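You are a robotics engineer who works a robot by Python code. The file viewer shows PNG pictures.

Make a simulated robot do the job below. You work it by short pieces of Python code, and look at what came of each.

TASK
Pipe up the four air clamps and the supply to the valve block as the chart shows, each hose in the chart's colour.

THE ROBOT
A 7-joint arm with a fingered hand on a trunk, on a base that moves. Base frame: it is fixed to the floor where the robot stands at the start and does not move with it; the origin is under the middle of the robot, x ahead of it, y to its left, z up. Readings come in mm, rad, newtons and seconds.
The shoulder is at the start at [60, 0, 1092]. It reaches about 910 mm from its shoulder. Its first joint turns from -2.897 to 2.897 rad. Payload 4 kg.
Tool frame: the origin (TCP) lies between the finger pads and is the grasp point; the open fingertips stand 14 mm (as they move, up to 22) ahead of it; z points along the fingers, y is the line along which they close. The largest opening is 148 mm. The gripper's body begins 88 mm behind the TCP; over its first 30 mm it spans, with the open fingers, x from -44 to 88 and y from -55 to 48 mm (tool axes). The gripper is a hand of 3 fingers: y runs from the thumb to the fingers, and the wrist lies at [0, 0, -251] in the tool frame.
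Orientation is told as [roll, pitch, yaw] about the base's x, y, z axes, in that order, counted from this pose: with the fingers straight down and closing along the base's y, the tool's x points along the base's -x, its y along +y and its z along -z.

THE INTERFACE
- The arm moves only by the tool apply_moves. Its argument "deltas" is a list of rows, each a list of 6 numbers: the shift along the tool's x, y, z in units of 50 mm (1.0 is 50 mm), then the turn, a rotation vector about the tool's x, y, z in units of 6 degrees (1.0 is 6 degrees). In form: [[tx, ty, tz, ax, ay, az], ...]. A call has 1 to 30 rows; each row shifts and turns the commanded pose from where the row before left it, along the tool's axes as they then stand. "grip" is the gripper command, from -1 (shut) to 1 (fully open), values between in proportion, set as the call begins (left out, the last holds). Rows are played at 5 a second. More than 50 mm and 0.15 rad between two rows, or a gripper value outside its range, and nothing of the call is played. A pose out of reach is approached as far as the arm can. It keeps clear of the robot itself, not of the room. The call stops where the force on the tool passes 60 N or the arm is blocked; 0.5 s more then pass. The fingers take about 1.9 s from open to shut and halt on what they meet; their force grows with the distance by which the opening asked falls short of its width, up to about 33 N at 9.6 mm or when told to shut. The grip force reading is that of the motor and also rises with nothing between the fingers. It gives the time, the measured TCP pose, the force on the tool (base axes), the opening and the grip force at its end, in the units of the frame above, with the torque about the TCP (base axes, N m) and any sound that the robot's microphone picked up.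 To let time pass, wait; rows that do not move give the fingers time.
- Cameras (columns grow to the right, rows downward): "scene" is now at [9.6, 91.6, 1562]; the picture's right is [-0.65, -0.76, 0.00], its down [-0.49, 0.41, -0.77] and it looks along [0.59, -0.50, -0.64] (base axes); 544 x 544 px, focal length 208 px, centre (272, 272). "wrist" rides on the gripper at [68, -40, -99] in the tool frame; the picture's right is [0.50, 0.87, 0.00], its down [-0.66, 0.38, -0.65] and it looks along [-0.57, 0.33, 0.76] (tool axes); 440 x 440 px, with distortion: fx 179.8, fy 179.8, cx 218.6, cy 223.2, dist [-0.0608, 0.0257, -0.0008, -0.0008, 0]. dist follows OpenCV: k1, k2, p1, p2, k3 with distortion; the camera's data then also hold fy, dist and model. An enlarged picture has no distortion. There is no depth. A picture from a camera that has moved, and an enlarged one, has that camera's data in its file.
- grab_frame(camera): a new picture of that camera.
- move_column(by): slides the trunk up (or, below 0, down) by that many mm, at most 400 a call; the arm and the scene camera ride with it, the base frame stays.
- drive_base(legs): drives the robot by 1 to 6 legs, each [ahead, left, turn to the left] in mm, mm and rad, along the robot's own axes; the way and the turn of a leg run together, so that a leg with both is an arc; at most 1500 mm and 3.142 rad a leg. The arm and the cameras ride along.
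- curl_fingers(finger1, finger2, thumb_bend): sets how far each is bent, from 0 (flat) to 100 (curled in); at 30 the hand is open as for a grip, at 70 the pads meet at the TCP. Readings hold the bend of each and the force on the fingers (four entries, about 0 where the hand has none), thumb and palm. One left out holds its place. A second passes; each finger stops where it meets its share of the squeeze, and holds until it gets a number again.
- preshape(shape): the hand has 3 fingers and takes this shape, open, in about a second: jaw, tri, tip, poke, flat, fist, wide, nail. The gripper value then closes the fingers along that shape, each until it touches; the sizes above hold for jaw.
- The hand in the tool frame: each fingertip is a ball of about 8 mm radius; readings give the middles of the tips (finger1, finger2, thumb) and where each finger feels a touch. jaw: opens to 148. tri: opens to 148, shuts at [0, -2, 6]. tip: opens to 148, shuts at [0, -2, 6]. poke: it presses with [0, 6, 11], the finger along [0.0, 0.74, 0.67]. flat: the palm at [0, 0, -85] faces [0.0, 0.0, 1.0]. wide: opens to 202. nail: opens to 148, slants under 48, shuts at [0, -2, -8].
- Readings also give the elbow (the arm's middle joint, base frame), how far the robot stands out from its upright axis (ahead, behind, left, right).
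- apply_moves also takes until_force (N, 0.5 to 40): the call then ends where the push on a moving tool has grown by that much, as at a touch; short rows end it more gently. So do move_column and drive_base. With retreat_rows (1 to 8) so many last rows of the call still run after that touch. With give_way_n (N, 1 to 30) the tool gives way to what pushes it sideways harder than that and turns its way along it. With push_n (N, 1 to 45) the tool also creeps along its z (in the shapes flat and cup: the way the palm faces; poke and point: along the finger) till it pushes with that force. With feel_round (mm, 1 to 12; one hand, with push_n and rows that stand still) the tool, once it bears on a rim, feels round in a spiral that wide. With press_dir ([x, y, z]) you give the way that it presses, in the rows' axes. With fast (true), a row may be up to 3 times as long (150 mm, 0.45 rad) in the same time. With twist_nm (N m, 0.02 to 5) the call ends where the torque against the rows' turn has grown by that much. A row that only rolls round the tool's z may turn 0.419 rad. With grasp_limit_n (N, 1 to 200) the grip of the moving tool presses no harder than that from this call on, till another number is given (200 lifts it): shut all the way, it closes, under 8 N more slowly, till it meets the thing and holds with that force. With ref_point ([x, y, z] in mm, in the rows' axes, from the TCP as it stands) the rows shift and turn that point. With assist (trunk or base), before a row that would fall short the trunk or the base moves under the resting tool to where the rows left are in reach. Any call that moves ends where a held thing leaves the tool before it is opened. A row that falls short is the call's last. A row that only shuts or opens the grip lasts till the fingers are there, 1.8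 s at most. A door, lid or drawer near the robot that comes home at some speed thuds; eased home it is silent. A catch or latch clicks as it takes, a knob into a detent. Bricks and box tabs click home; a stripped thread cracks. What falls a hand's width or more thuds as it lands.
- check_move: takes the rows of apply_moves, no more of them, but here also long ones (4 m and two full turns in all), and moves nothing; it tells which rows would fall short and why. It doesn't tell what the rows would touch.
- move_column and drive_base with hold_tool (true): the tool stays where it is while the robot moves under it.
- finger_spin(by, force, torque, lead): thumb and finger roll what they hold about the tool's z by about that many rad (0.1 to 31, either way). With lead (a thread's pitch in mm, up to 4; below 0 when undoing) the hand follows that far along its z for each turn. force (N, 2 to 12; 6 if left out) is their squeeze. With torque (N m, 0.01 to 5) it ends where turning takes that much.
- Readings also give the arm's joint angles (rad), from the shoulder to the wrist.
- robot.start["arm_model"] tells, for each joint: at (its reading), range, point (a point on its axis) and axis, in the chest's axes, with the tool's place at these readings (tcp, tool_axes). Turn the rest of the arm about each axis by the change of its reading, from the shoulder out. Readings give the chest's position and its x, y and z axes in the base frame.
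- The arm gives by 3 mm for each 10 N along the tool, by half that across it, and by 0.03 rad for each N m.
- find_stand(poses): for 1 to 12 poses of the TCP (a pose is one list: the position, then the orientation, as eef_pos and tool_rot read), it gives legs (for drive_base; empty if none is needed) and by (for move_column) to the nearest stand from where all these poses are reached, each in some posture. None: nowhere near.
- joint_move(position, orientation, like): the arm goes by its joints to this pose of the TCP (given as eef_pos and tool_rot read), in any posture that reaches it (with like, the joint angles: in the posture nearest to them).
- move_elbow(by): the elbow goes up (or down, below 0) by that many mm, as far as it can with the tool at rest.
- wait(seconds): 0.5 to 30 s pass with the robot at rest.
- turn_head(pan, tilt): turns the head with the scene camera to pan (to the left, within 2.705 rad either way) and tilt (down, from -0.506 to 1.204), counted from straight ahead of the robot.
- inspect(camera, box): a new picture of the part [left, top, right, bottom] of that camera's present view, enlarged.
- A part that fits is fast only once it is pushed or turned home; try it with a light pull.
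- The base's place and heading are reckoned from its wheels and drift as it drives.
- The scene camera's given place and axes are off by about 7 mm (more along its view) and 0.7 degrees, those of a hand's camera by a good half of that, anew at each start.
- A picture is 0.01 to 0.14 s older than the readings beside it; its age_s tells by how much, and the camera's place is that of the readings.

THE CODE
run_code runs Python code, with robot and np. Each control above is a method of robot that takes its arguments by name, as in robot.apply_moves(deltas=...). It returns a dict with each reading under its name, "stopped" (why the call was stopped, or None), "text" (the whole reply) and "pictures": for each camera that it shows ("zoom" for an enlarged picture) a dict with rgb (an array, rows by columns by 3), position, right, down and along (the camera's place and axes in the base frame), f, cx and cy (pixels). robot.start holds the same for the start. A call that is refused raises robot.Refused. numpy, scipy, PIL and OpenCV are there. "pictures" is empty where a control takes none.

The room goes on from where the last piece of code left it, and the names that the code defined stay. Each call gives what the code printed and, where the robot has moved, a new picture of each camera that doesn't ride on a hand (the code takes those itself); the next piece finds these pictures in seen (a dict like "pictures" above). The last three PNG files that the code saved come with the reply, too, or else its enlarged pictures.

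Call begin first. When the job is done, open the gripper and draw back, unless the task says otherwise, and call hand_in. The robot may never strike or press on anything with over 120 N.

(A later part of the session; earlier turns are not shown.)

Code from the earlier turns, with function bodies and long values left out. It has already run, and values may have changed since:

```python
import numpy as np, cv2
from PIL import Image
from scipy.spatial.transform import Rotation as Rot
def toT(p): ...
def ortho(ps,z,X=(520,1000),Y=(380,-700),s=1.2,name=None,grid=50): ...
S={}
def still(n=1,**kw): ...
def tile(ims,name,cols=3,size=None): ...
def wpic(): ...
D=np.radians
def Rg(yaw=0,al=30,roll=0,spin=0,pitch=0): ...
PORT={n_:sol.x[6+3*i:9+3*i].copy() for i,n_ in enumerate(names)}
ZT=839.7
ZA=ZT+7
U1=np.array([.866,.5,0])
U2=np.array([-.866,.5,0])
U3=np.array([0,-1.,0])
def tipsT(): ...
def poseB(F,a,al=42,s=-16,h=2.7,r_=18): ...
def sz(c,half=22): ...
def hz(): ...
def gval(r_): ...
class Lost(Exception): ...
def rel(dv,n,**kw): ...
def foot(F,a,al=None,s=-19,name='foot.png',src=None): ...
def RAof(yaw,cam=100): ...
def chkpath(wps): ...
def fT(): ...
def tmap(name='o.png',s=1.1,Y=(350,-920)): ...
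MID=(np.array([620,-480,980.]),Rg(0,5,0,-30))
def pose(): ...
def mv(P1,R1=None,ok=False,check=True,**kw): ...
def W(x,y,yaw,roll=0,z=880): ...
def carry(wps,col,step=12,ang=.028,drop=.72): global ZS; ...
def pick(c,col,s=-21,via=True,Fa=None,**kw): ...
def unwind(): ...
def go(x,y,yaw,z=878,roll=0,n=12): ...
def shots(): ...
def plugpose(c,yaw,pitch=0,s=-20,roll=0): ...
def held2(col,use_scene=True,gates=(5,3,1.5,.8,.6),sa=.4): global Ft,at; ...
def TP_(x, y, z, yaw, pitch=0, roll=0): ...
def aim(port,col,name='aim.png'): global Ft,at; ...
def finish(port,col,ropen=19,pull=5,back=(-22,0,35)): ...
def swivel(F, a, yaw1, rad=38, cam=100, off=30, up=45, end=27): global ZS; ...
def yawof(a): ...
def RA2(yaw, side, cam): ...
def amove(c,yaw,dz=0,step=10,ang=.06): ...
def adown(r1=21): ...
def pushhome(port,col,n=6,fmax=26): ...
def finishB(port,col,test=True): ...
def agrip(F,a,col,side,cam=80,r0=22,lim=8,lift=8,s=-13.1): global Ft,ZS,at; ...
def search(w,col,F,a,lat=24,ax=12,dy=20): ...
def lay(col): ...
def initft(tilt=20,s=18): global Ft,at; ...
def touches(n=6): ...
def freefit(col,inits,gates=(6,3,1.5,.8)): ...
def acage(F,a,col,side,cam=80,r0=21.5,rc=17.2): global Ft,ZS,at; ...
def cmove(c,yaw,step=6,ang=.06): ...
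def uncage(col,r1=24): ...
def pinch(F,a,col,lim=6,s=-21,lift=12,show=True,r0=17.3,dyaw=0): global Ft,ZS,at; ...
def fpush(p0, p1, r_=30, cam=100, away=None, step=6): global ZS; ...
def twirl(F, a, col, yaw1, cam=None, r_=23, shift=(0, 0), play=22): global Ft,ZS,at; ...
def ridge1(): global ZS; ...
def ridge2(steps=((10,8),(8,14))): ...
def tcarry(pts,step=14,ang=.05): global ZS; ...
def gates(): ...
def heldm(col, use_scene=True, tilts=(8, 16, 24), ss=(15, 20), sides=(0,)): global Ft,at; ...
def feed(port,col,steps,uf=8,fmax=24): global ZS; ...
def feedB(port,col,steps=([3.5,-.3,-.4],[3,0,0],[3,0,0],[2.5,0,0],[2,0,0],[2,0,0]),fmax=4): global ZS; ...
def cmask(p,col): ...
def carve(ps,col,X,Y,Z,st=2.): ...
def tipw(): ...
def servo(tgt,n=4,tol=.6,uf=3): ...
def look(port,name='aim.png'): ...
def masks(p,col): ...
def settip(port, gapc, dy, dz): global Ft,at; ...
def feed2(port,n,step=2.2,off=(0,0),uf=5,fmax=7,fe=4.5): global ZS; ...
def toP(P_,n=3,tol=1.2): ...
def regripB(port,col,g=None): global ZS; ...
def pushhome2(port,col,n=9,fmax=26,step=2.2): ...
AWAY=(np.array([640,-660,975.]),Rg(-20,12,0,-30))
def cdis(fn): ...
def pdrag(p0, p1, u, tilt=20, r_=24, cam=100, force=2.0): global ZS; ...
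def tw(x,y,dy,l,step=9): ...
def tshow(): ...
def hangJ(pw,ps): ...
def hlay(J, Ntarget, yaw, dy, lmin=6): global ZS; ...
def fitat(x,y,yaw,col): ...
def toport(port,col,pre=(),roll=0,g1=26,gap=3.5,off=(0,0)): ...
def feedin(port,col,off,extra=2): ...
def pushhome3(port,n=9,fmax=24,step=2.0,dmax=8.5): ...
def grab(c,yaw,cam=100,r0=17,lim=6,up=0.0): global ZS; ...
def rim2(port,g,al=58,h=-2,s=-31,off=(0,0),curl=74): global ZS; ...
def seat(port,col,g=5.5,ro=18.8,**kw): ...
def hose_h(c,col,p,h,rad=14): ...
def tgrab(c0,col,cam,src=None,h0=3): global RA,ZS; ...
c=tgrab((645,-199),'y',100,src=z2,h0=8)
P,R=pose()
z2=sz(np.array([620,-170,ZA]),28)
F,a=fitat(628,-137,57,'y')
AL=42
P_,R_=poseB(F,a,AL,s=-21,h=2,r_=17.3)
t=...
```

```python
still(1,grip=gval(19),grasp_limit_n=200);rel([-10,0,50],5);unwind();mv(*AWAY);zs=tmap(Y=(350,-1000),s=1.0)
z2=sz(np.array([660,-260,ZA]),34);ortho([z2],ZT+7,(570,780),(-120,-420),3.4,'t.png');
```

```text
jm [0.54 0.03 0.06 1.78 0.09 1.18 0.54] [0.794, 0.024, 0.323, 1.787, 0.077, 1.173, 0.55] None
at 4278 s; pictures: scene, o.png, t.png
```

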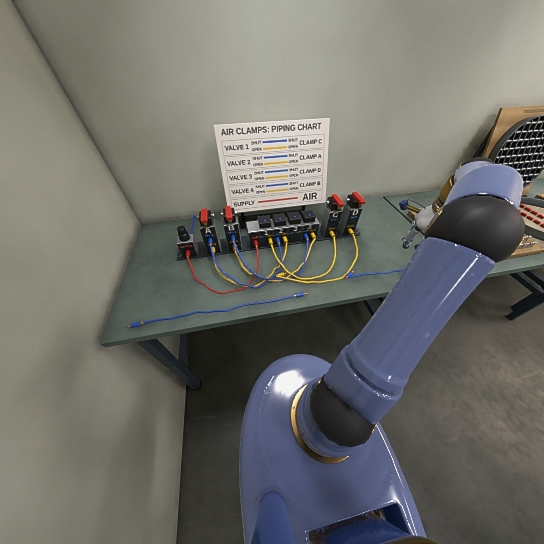

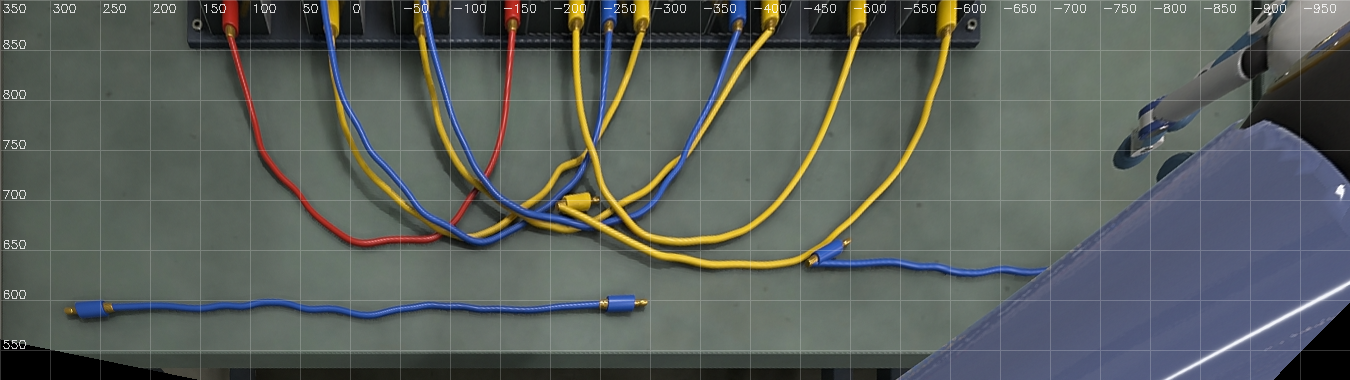

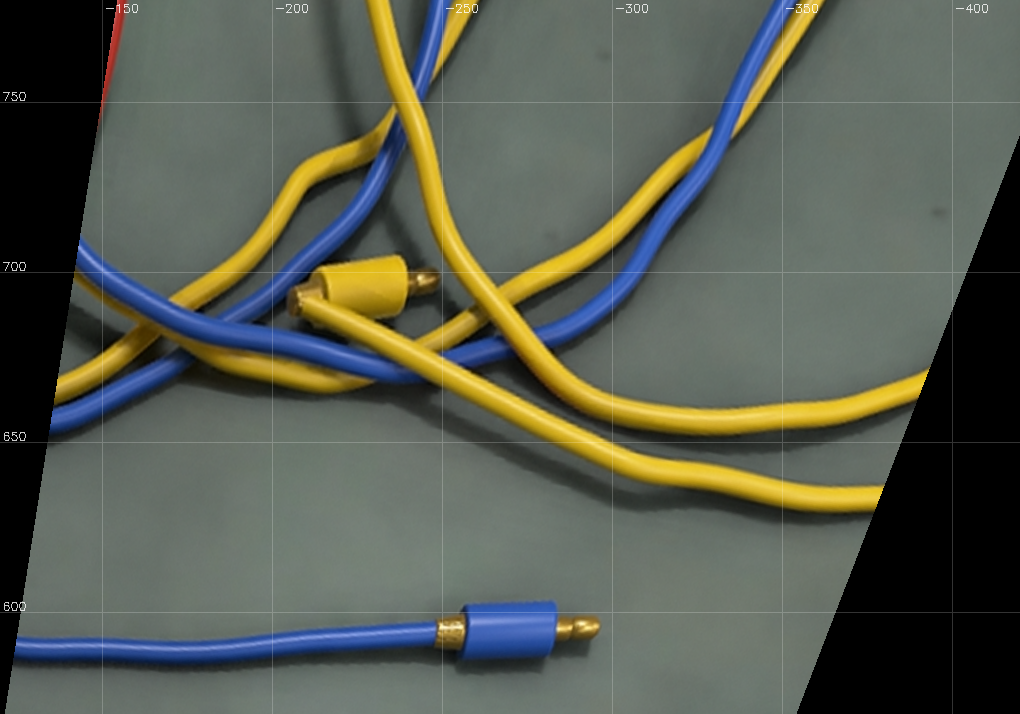

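```python
mv(*MID)
c=tgrab((634,-365),'y',80,h0=4)
ZS=[];tw(c[0],c[1],0,35,6);tw(c[0]+5,c[1]+12,15,42,6);tw(c[0]+20,c[1]+30,30,40,6)
tile([z_['rgb'] for z_ in ZS],'t.png',3,440)
z2=sz(np.array([630,-220,ZA]),34);ortho([z2],ZT+7,(560,740),(-90,-380),3.4,'o.png');
```

```text
[(3, 3.2), (5, 1.0), (7, 1.1), (9, 3.3), (11, 5.6), (13, 7.7), (16, 10.7), (20, 13.6)]
hose [ 634.2 -365.1] 87.7 height 5
down [-0.7  1.6  0.8] [None, None, [1.5, -19.4, 15.2]] [ 0.3 -0.1  1.3]
[67.0, 71.0, 70.0] [4.3, 0.0, 0.0, 0.1, 0.0, 0.0] [-0.2  0.5  4.9] [-1.1  2.5  0.7]
[ 634.2 -365.1    0.    35. ] [0.2 0.1 0. ] 5.7
[ 639.2 -353.1   15.    42. ] [-0.4  0.1  0.3] 6.2
[ 654.2 -335.1   30.    40. ] [ 0.4 -1.2 -0.2] 6.8
at 4295 s; pictures: scene, t.png, o.png
```

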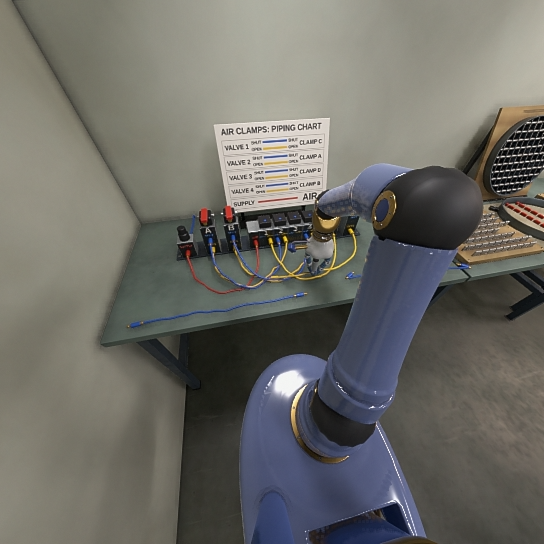

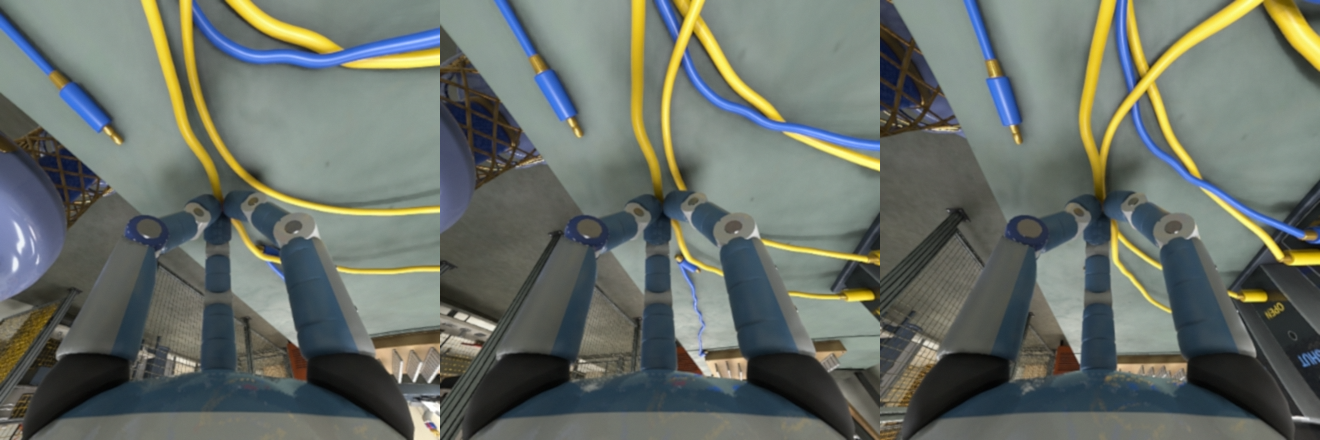

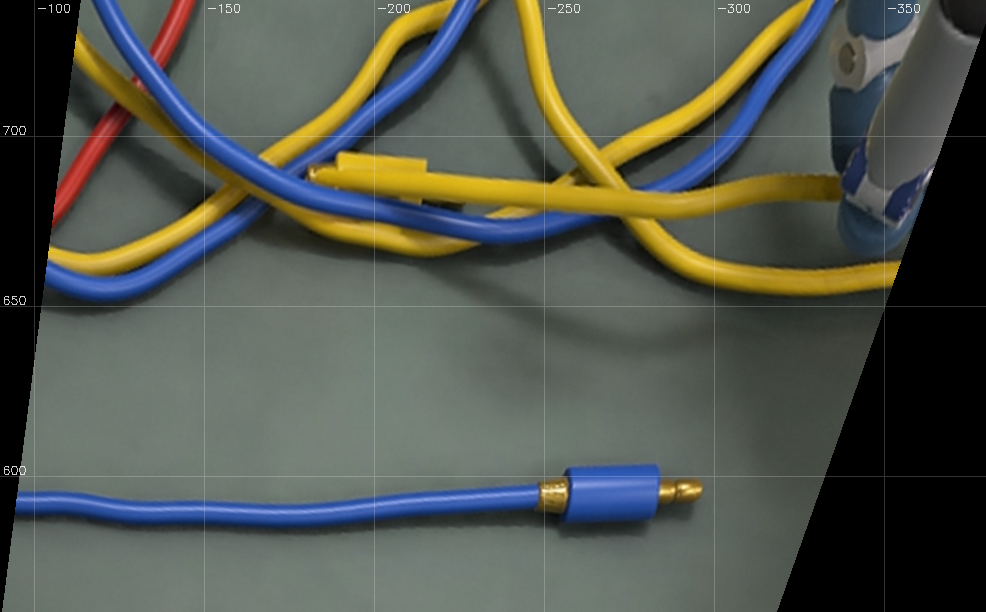

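```python
ZS=[];tw(654,-325,30,80,6);tw(650,-312,33,115,6)
zS=sz(np.array([650,-210,870.]),34);Image.fromarray(zS['rgb']).save('o.png');tile([z_['rgb'] for z_ in ZS],'t.png',2,440)
```

```text
[ 654 -325   30   80] [ 0.  -0.1 -0.1] 5.6
[ 650 -312   33  115] [ 0.9 -1.4 -0.8] 5.8
at 4298 s; pictures: scene, o.png, t.png
```

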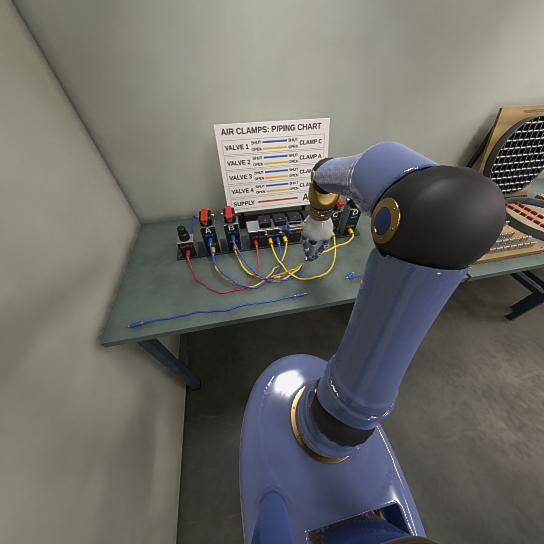

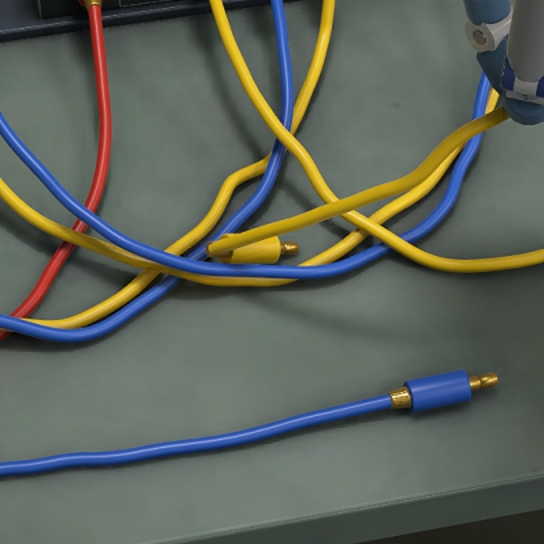

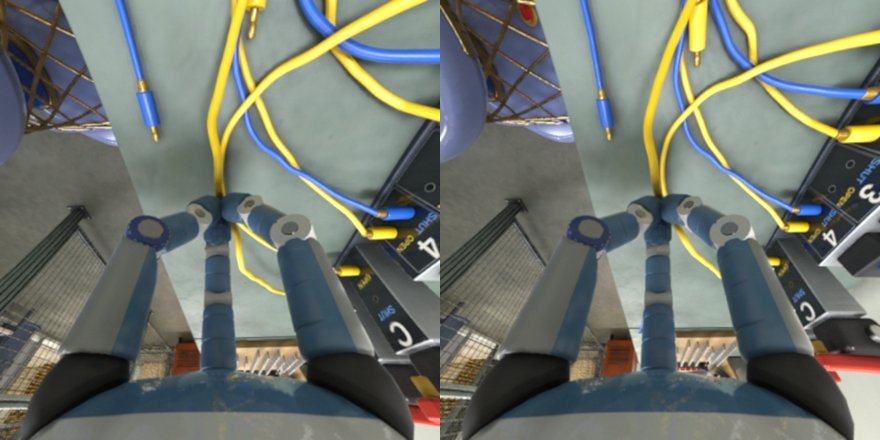

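```python
ZS=[];zz=[]
for p in ((632,-325,25,130),(612,-338,15,135),(595,-345,10,135)):
    tw(*p,5);zz.append(sz(np.array([650,-240,870.]),34)['rgb'])
tile(zz,'o.png',3,440)
```

```text
[ 632 -325   25  130] [-0.4 -0.6  0.1] 6.8
[ 612 -338   15  135] [ 0.3 -0.1  0.1] 5.7
[ 595 -345   10  135] [0.5 0.4 0. ] 5.2
at 4303 s; pictures: scene, o.png
```

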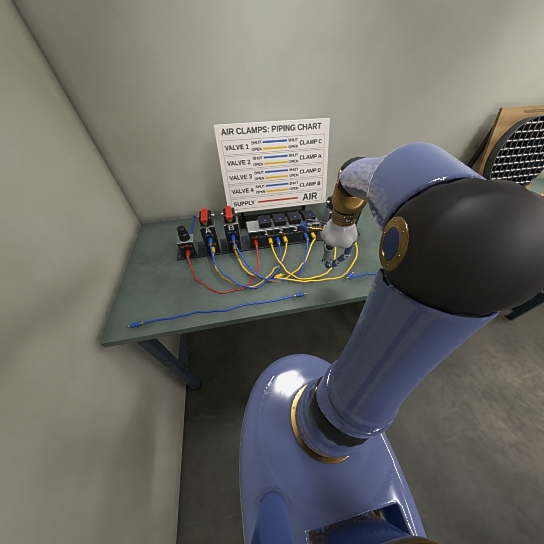

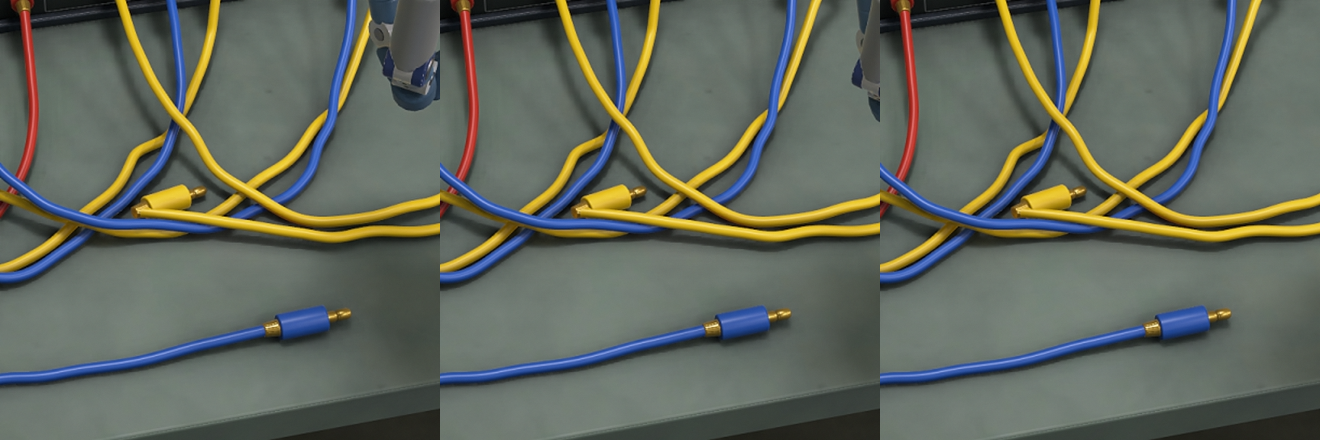

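```python
still(1,grip=gval(19),grasp_limit_n=200);mv(*AWAY)
z2=sz(np.array([675,-265,ZA]),20);ortho([z2],ZT+8,(610,740),(-180,-360),6,'o.png')
zD=sz(PORT['DO']+[-15,30,0],16);Image.fromarray(zD['rgb']).save('t.png')
```

```text
at 4306 s; pictures: scene, o.png, t.png
```

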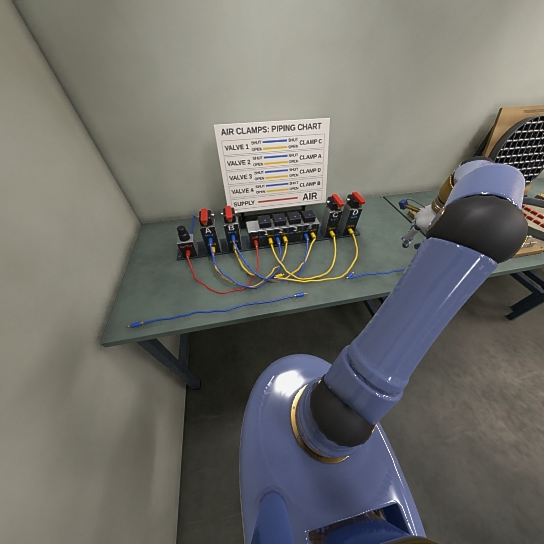

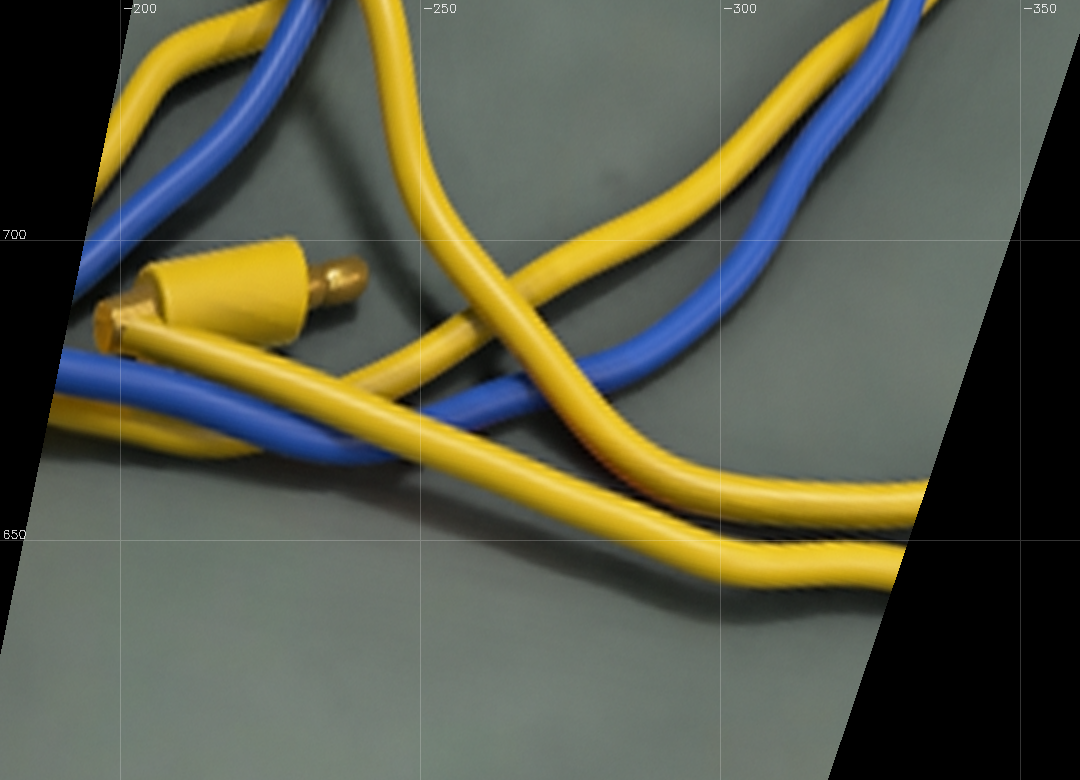

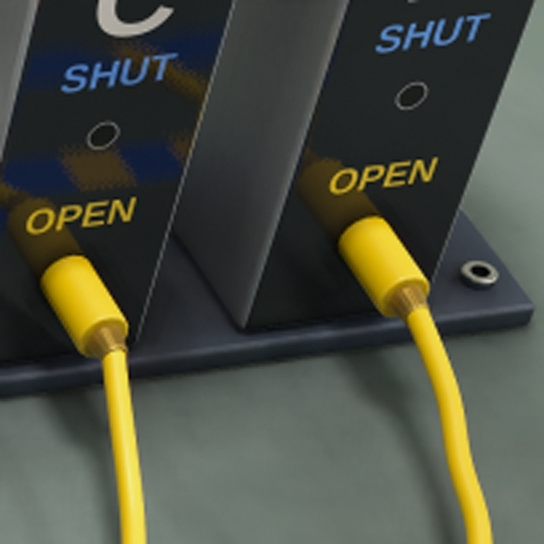

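```python
mv(*MID)
c=np.array([665.,-254]);yw=65.5
RA=RAof(yw,100);n_=np.array([-np.sin(D(yw)),np.cos(D(yw)),0]);print([round(float(RA@U@n_),2) for U in(U1,U2,U3)])
RA2_=RAof(yw,40);print([round(float(RA2_@U@n_),2) for U in(U1,U2,U3)])
cam=100 if min(RA@U@n_ for U in(U1,U2,U3))<-.9 else 40
RA=RAof(yw,cam);still(1,grip=gval(17),grasp_limit_n=200);mv([c[0],c[1],935],RA)
RA=grab(c,yw,cam,17);tw(c[0],c[1],0,28,4);tile([z_['rgb'] for z_ in ZS],'t.png',3,440)
Image.fromarray(sz(np.array([670,-240,860.]),24)['rgb']).save('o.png')
```

```text
[-0.5, -0.5, 1.0]
[-1.0, 0.5, 0.5]
down [ 0.5 -0.1  9.4] None [-0.6  0.4  2.4]
[70.0, 70.0, 70.0] [0.0, 0.0, 0.1, 0.0, 0.0, 0.0] [-0.6  0.1  1.4] [ 1.3 -0.2  9.4]
[ 665. -254.    0.   28.] [-0.1 -0.3  0.4] 6.5
at 4318 s; pictures: scene, t.png, o.png
```

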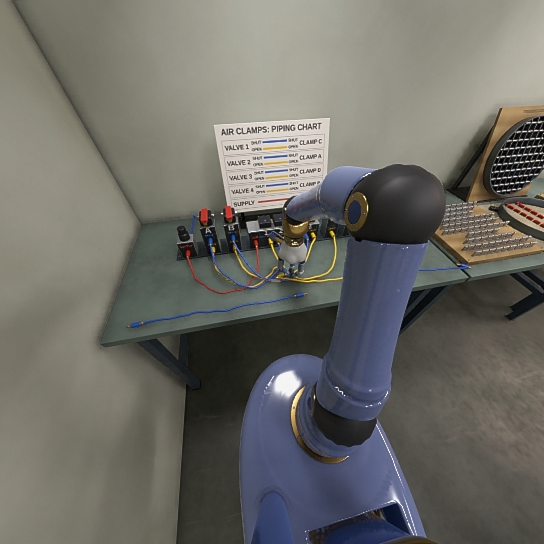

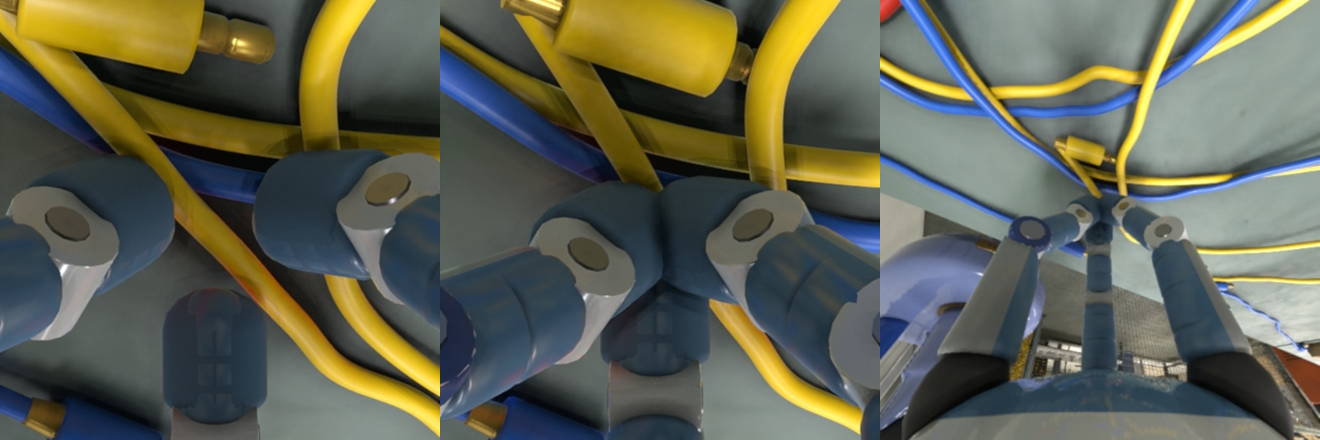

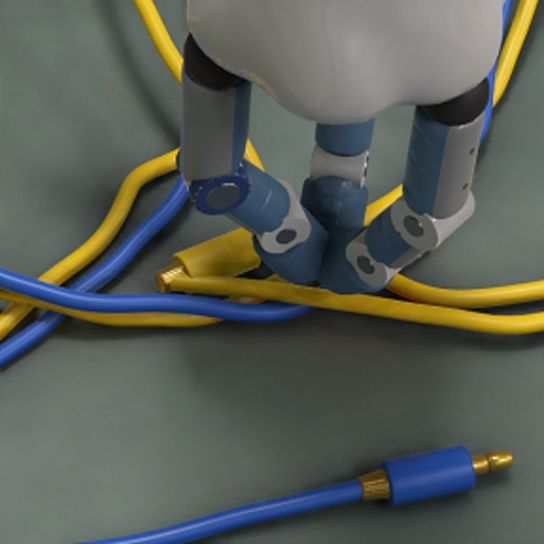

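```python
rel([0,0,30],3)
z2=sz(np.array([675,-265,ZA]),20)
mv([640,-420,960]);z2=sz(np.array([675,-265,ZA]),20);c,d=hose_h(np.array([657.,-272]),'y',z2,9,7);print(c,d)
pdrag(c+[1,0],c+[-30,4],(-.4,-.9),cam=100)
P,R=pose();mv([P[0],P[1]-40,945]);mv(*AWAY)
z2=sz(np.array([660,-265,ZA]),22);ortho([z2],ZT+6,(590,740),(-170,-370),5,'o.png');
```

```text
[ 658.701 -272.87 ] [0.455 0.89 ]
tips [[8.0, 17.7, -13.4], [14.1, -20.8, -1.1], [-24.2, -3.7, -1.3]] 0
down [ 660.5 -272.6  854.6] 14.9 [0.0, 0.0, 0.0, 0.0, 0.1, 0.0] [0.1 0.  1.1]
[ 646.8 -271.7  852.6] [0.1, 0.0, 0.0, 0.1, 0.1, 0.1] [ 0.8 -0.4  1.7]
[ 629.8 -268.6  853.2] [0.0, 0.1, 0.0, 0.0, 0.0, 0.1] [1.4 0.3 1.9]
at 4340 s; pictures: scene, t.png, o.png
```

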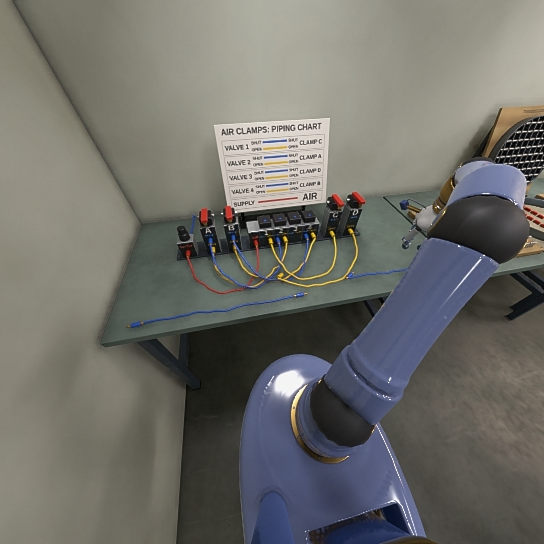

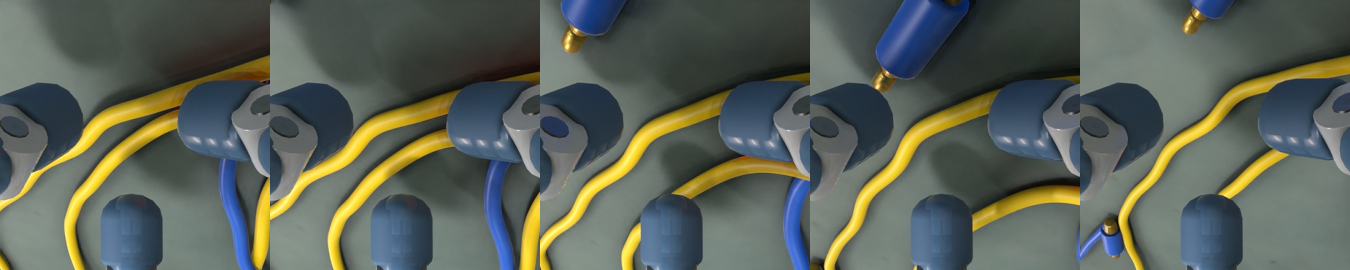

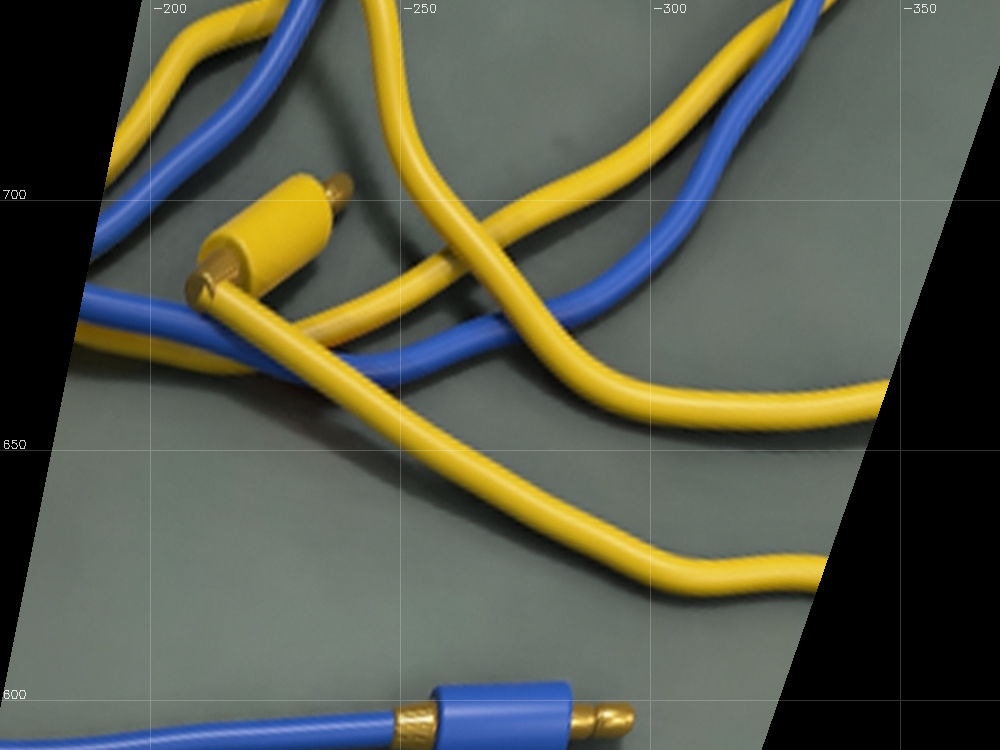

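```python
mv(*MID)
c=tgrab((640,-273),'y',45,src=z2,h0=6);Z1=list(ZS);ZS=[]
tw(c[0],c[1],0,30,5);tw(c[0]+3,c[1],5,95,6);tw(c[0]+5,c[1]+15,28,100,6)
tile([z_['rgb'] for z_ in Z1+ZS],'t.png',5,270)
Image.fromarray(sz(np.array([650,-220,880.]),30)['rgb']).save('o.png')
```

```text
[(3, 3.4), (5, 1.1), (7, 1.1), (9, 3.4), (11, 5.6), (13, 7.8), (16, 11.1), (20, 15.1)]
hose [ 640.4 -273.2] 57.3 height 7
down [ 0.7  0.5 -0.7] [[14.3, 7.6, 15.9], None, None] [0.3 0.7 2.6]
[69.0, 71.0, 70.0] [2.8, 0.1, 0.0, 0.0, 0.0, 0.1] [ 0.8 -0.5  8.1] [ 1.  -0.   0.8]
[ 640.4 -273.2    0.    30. ] [ 0.5 -0.6 -0.8] 5.8
[ 643.4 -273.2    5.    95. ] [ 0.1 -1.   0.1] 5.7
[ 645.4 -258.2   28.   100. ] [-0.6 -0.2  0.7] 5.8
at 4359 s; pictures: scene, t.png, o.png
```

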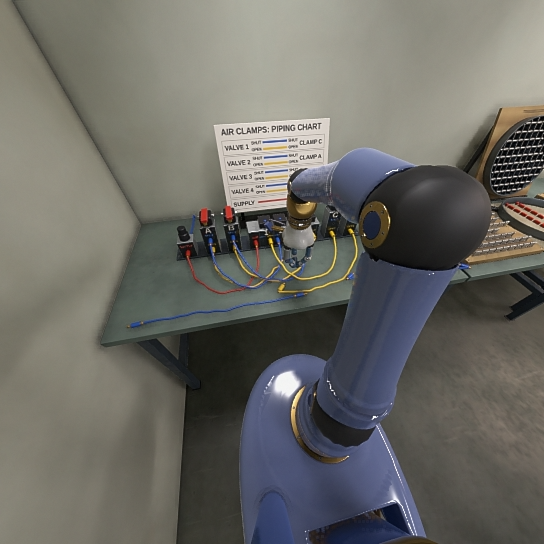

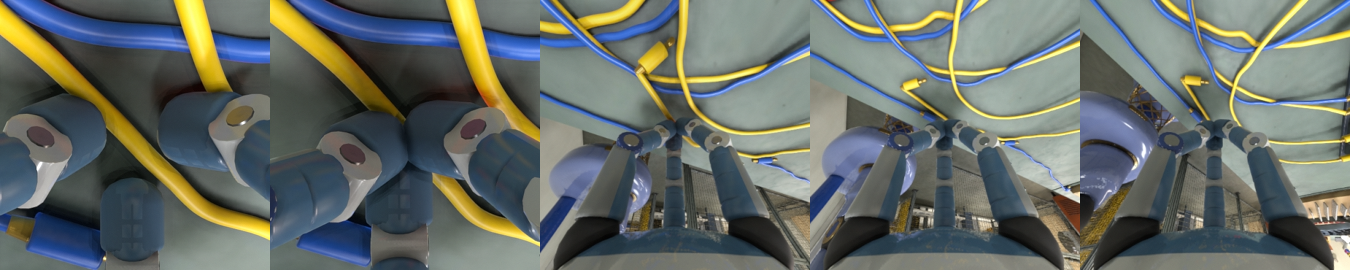

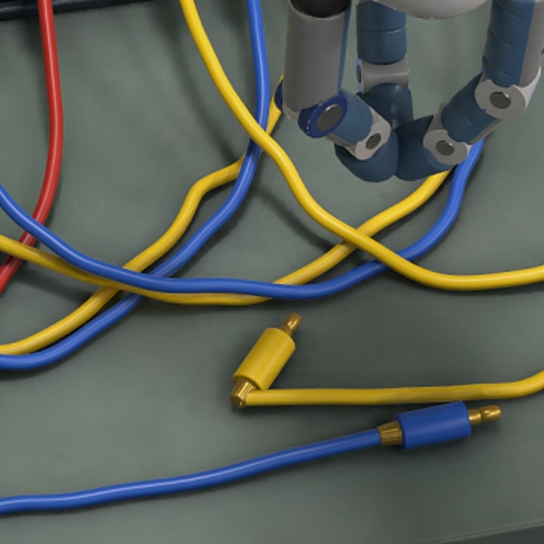

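```python
still(1,grip=gval(19),grasp_limit_n=200);mv(*AWAY)
z2=sz(np.array([630,-220,ZA]),26);ortho([z2],ZA,(570,700),(-110,-330),5,'o.png');
```

```text
at 4363 s; pictures: scene, o.png
```

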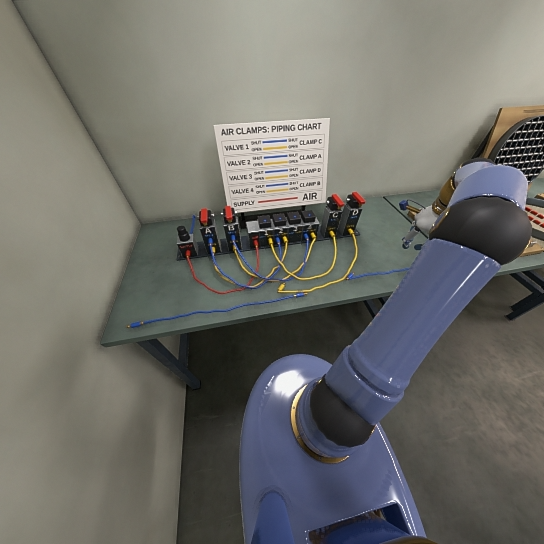

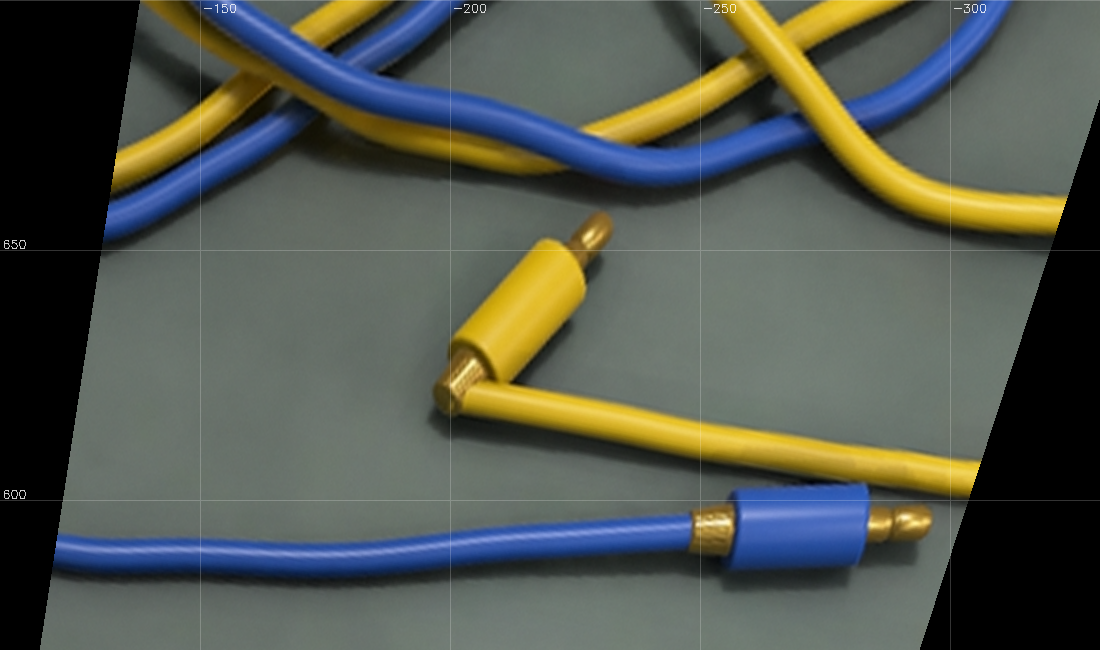

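```python
def pfinger(path,u,tilt=25,r_=24,cam=100):
    global ZS
    u=np.r_[u,0.];u/=np.linalg.norm(u);RA=RA2(np.degrees(np.arctan2(u[1],u[0]))-90,-1,cam)
    RA=Rot.from_rotvec(np.cross(u,[0,0,1.])*D(tilt)).as_matrix()@RA
    still(1,grip=gval(r_),grasp_limit_n=200);T=np.array(S['fingertips'])@RA.T;i=T[:,2].argmin()
    pt=lambda p,h:np.r_[p[:2],ZT+h]-T[i];p0=np.array(path[0],float)
    mv(pt(p0,75),RA);mv(pt(p0,34),RA);still(1);e=p0-tipsT()[i][:2];rel(np.r_[e*.8,-8],3);ZS=[hz()]
    r=rel([0,0,-20],9,until_force=2);t=tipsT()[i];print('down',t.round(1),round(t[2]-ZT,1),fT());ZS.append(hz())
    if not r['stopped'] or t[2]-ZT>13.5: raise Lost('no table')
    h=t[2]-ZT+1.2;rel([0,0,1.2],1)
    for p in path[1:]:
        r=mv(pt(np.array(p,float),h),RA,step=4,until_force=4);ZS.append(hz());print(tipsT()[i].round(1),fT())
        if r['stopped']: break
    d=np.array(path[-1],float)-path[-2];rel(np.r_[-3*d/np.linalg.norm(d),3],1);rel([0,0,35],4);ZS.append(hz());tile([z_['rgb'] for z_ in ZS],'t.png',6,220)
mv(*MID)
pfinger([(639,-243),(647,-222),(648,-205),(645,-192)],(0,1))
P,R=pose();mv([P[0],P[1]-40,945]);mv(*AWAY)
z2=sz(np.array([630,-200,ZA]),26);ortho([z2],ZA,(570,700),(-100,-320),5,'o.png');
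```

```text
down [ 638.7 -243.5  846.8] 7.1 [-0.4  0.5  1.5]
[ 647.1 -219.7  849.6] [-0.  -0.4 -1. ]
[ 646.7 -205.2  848. ] [ 0.2 -0.7  0.7]
[ 646.6 -190.5  848.1] [ 0.2  0.5 -0.4]
at 4382 s; pictures: scene, t.png, o.png
```

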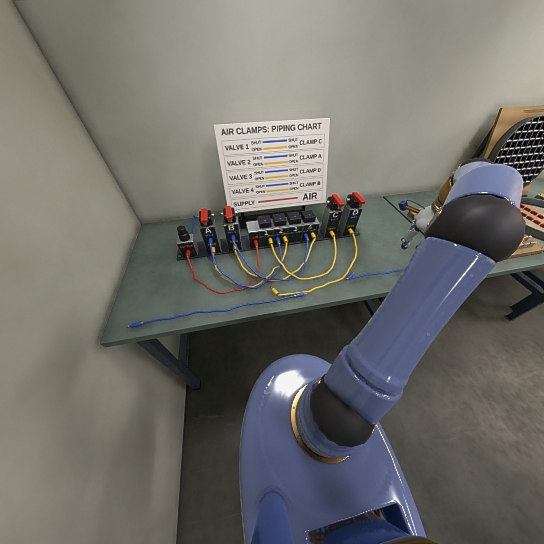

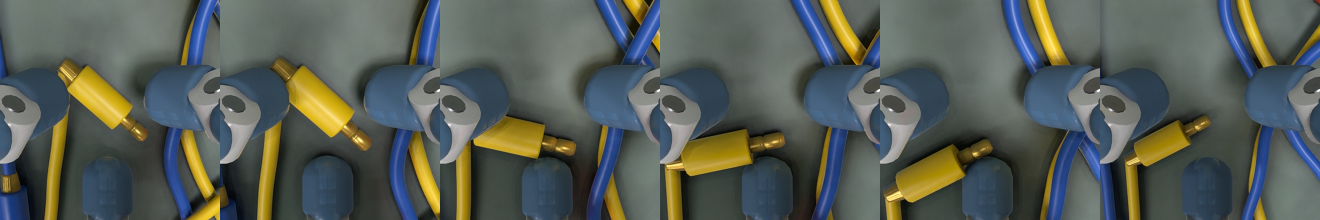

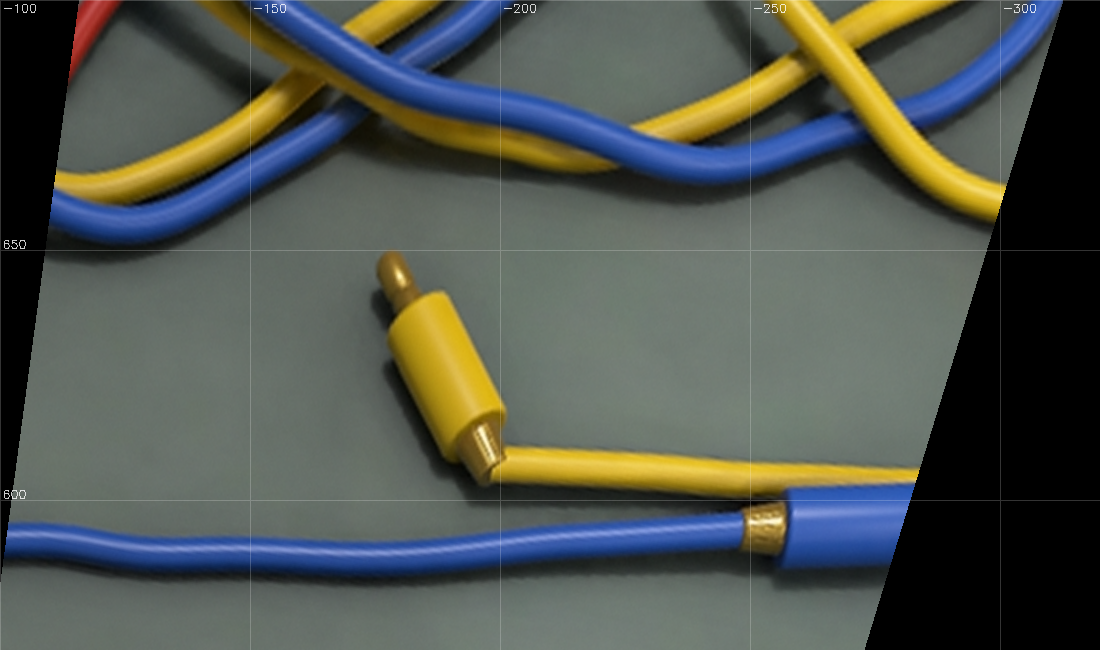

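```python
F,a=fitat(637,-183,25,'y')
mv(*MID);agrip(F,a,'y',-1,80,r0=20.5,lift=8)
amove((640,-165),40,25,step=6);amove((648,-128),55,0,step=6);amove((634,-146),57,-22,step=5)
F,a=lay('y');Image.fromarray(wpic()['rgb']).resize((660,660)).save('o.png')
```

```text
[ 636.7 -183.3  846.7] 27.0 [158] 0.106
refit [-1.   0.3  0. ] [ 0.894  0.447 -0.001] [152] 0.06
down [ 1.  -1.   0.5] [[15.8, 11.3, 15.0], [-16.2, 10.9, 14.6], None] [-0.5  0.2  1.2]
bend [66.0, 65.0, 64.0] ff [2.1, 4.9, 0.0, 0.1, 2.6, 0.0] gf 3.4 tips [[13.3, 7.8, 4.6], [-14.6, 8.9, 6.4], [-0.1, -16.7, 4.5]] touch [[7.3, 10.7, 6.3], [-10.1, 6.8, 7.9], [-3.0, -11.6, 5.3]]
[ 0.9 -0.8  0.5]
bend [68.0, 65.0, 65.0] ff [3.2, 7.6, 0.0, 0.0, 5.8, 0.1] gf 8.4 tips [[12.2, 6.4, 4.5], [-15.0, 7.6, 5.5], [0.3, -15.9, 5.2]] touch [[6.2, 8.7, 5.7], [-10.7, 6.0, 7.2], [-3.0, -11.1, 5.2]]
(640, -165) 40 2 [0.1, -0.0, -0.0] [3.5, 8.8, 0.0, 0.0, 6.4, 0.0]
(648, -128) 55 3 [-0.2, -0.5, -0.2] [3.4, 8.9, 0.1, 0.0, 6.4, 0.1]
(634, -146) 57 17 [-0.4, -0.1, 0.3] [3.4, 8.9, 0.0, 0.0, 6.5, 0.0]
search [ 644.4 -135.4  846.7] 52.4 [169] 0.08
at 4413 s; pictures: scene, t.png, fit.png, o.png
```

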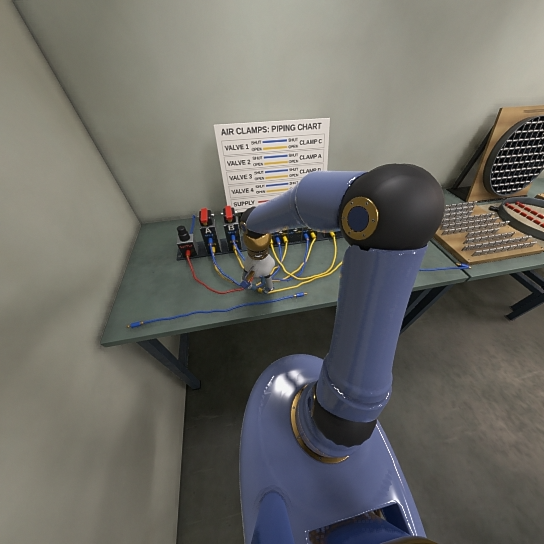

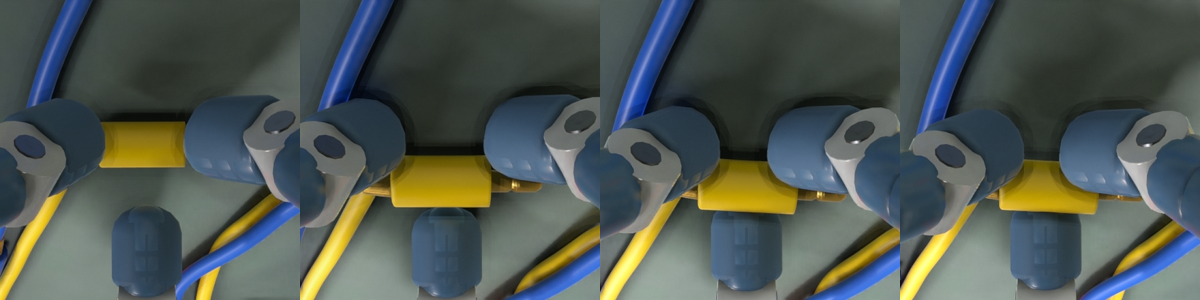

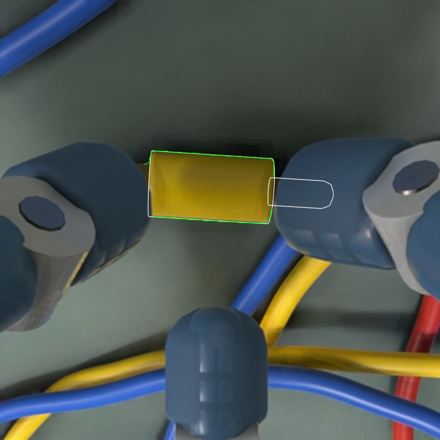

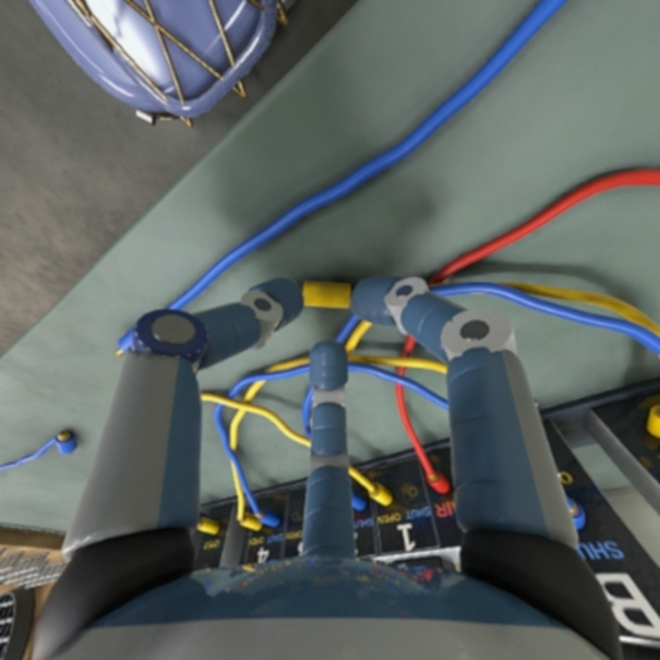

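```python
P,R=pose();mv([P[0],P[1]-20,930]);AL=45
mv([640,-230,950],Rg(45,20,0,-30))
pick(None,'y',via=False,Fa=(F,a),lift=12,lim=6,repress=True);print(toT(S['elbow']).round(0),S['fingertips'])
W3=[plugpose((632,-157,885),45,-10),plugpose((660,-205,903),20,-22),plugpose((705,-270,908),-5,-25),plugpose((755,-320,908),-15,-25),plugpose((785,-336,903),-8,-22,roll=-5)]
print(chkpath(W3+[plugpose((812,-337.8,883),0,0,roll=-9)]))
```

```text
refit [-1.2 -0.3 -0. ] [ 0.6    0.8   -0.002] [172] 0.145
down [ 0.1  0.8 -1.3] eased 0 [ 0.1  0.8 -1.3] [0.0, 0.1, 0.0, 0.0, 0.8, 0.0]
closed [0.0, 1.5, 0.0, 0.0, 1.5, 0.0] [[-8.9, -0.1, 16.9], [-21.8, -12.2, 3.6], [-22.2, 13.6, 3.7]] [-0.4 -0.4  0.2]
held [0.0, 4.2, 0.1, 0.0, 4.1, 0.0] [72.0, 68.0, 66.0] [None, [-8.9, 2.3, 6.0], [-4.1, -8.4, 6.8]]
[ 3.3  3.4 23. ] [0.615 0.351 0.706] [0.735, 0.216, 0.541, 2.459, 1.37, 0.607, -1.309]
[ 341. -287. 1316.] [[6.2, 3.3, 1.3], [-9.6, 8.3, 5.2], [-0.8, -13.6, 3.5]]
every row is in reach
at 4429 s; pictures: scene, t.png
```

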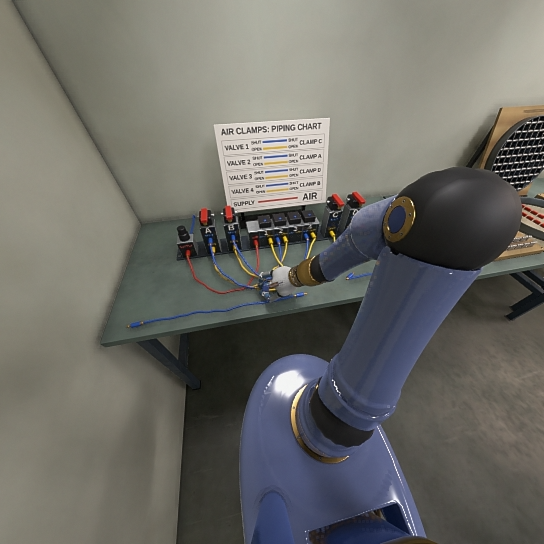

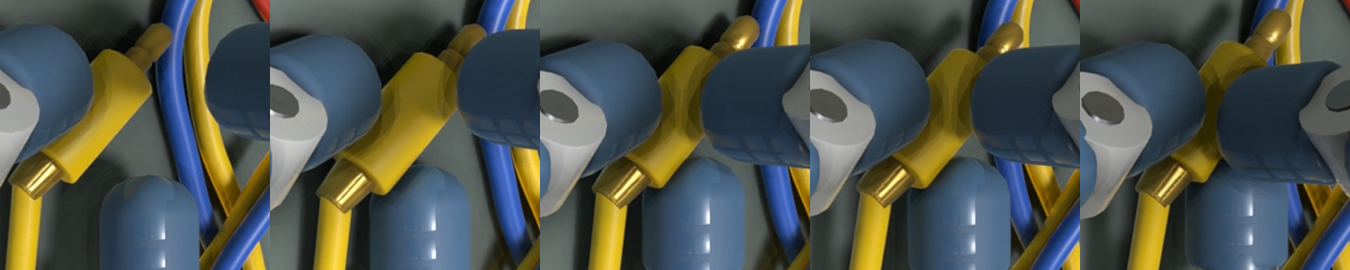

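```python
carry(W3,'y',step=7,ang=.03,drop=.55)
print(S['touch'],toT(S['elbow']).round(0));Image.fromarray(wpic()['rgb']).resize((660,660)).save('o.png')
```

```text
[ 635. -152.  898.] 4.7 0.0 [72.0, 67.0, 66.0] [0.632, 0.035, 0.552, 2.412, 1.045, 0.511, -0.705]
[ 663. -204.  914.] 4.0 0.0 [72.0, 68.0, 66.0] [0.517, 0.052, 0.515, 2.225, 0.218, 0.506, 0.515]
[ 712. -268.  921.] 0.05 0.1 [71.0, 71.0, 68.0] [0.403, 0.185, 0.356, 2.025, -0.136, 0.597, 1.175]
Traceback (most recent call last):
  File "code421", line 1, in <module>
    carry(W3,'y',step=7,ang=.03,drop=.55)
    ~~~~~^^^^^^^^^^^^^^^^^^^^^^^^^^^^^^^^
  File "code138", line 30, in carry
    if f1<drop*f0: raise Lost('squeeze falling')
                   ^^^^^^^^^^^^^^^^^^^^^^^^^^^^^
Lost: squeeze falling
at 4440 s; pictures: scene, t.png
```

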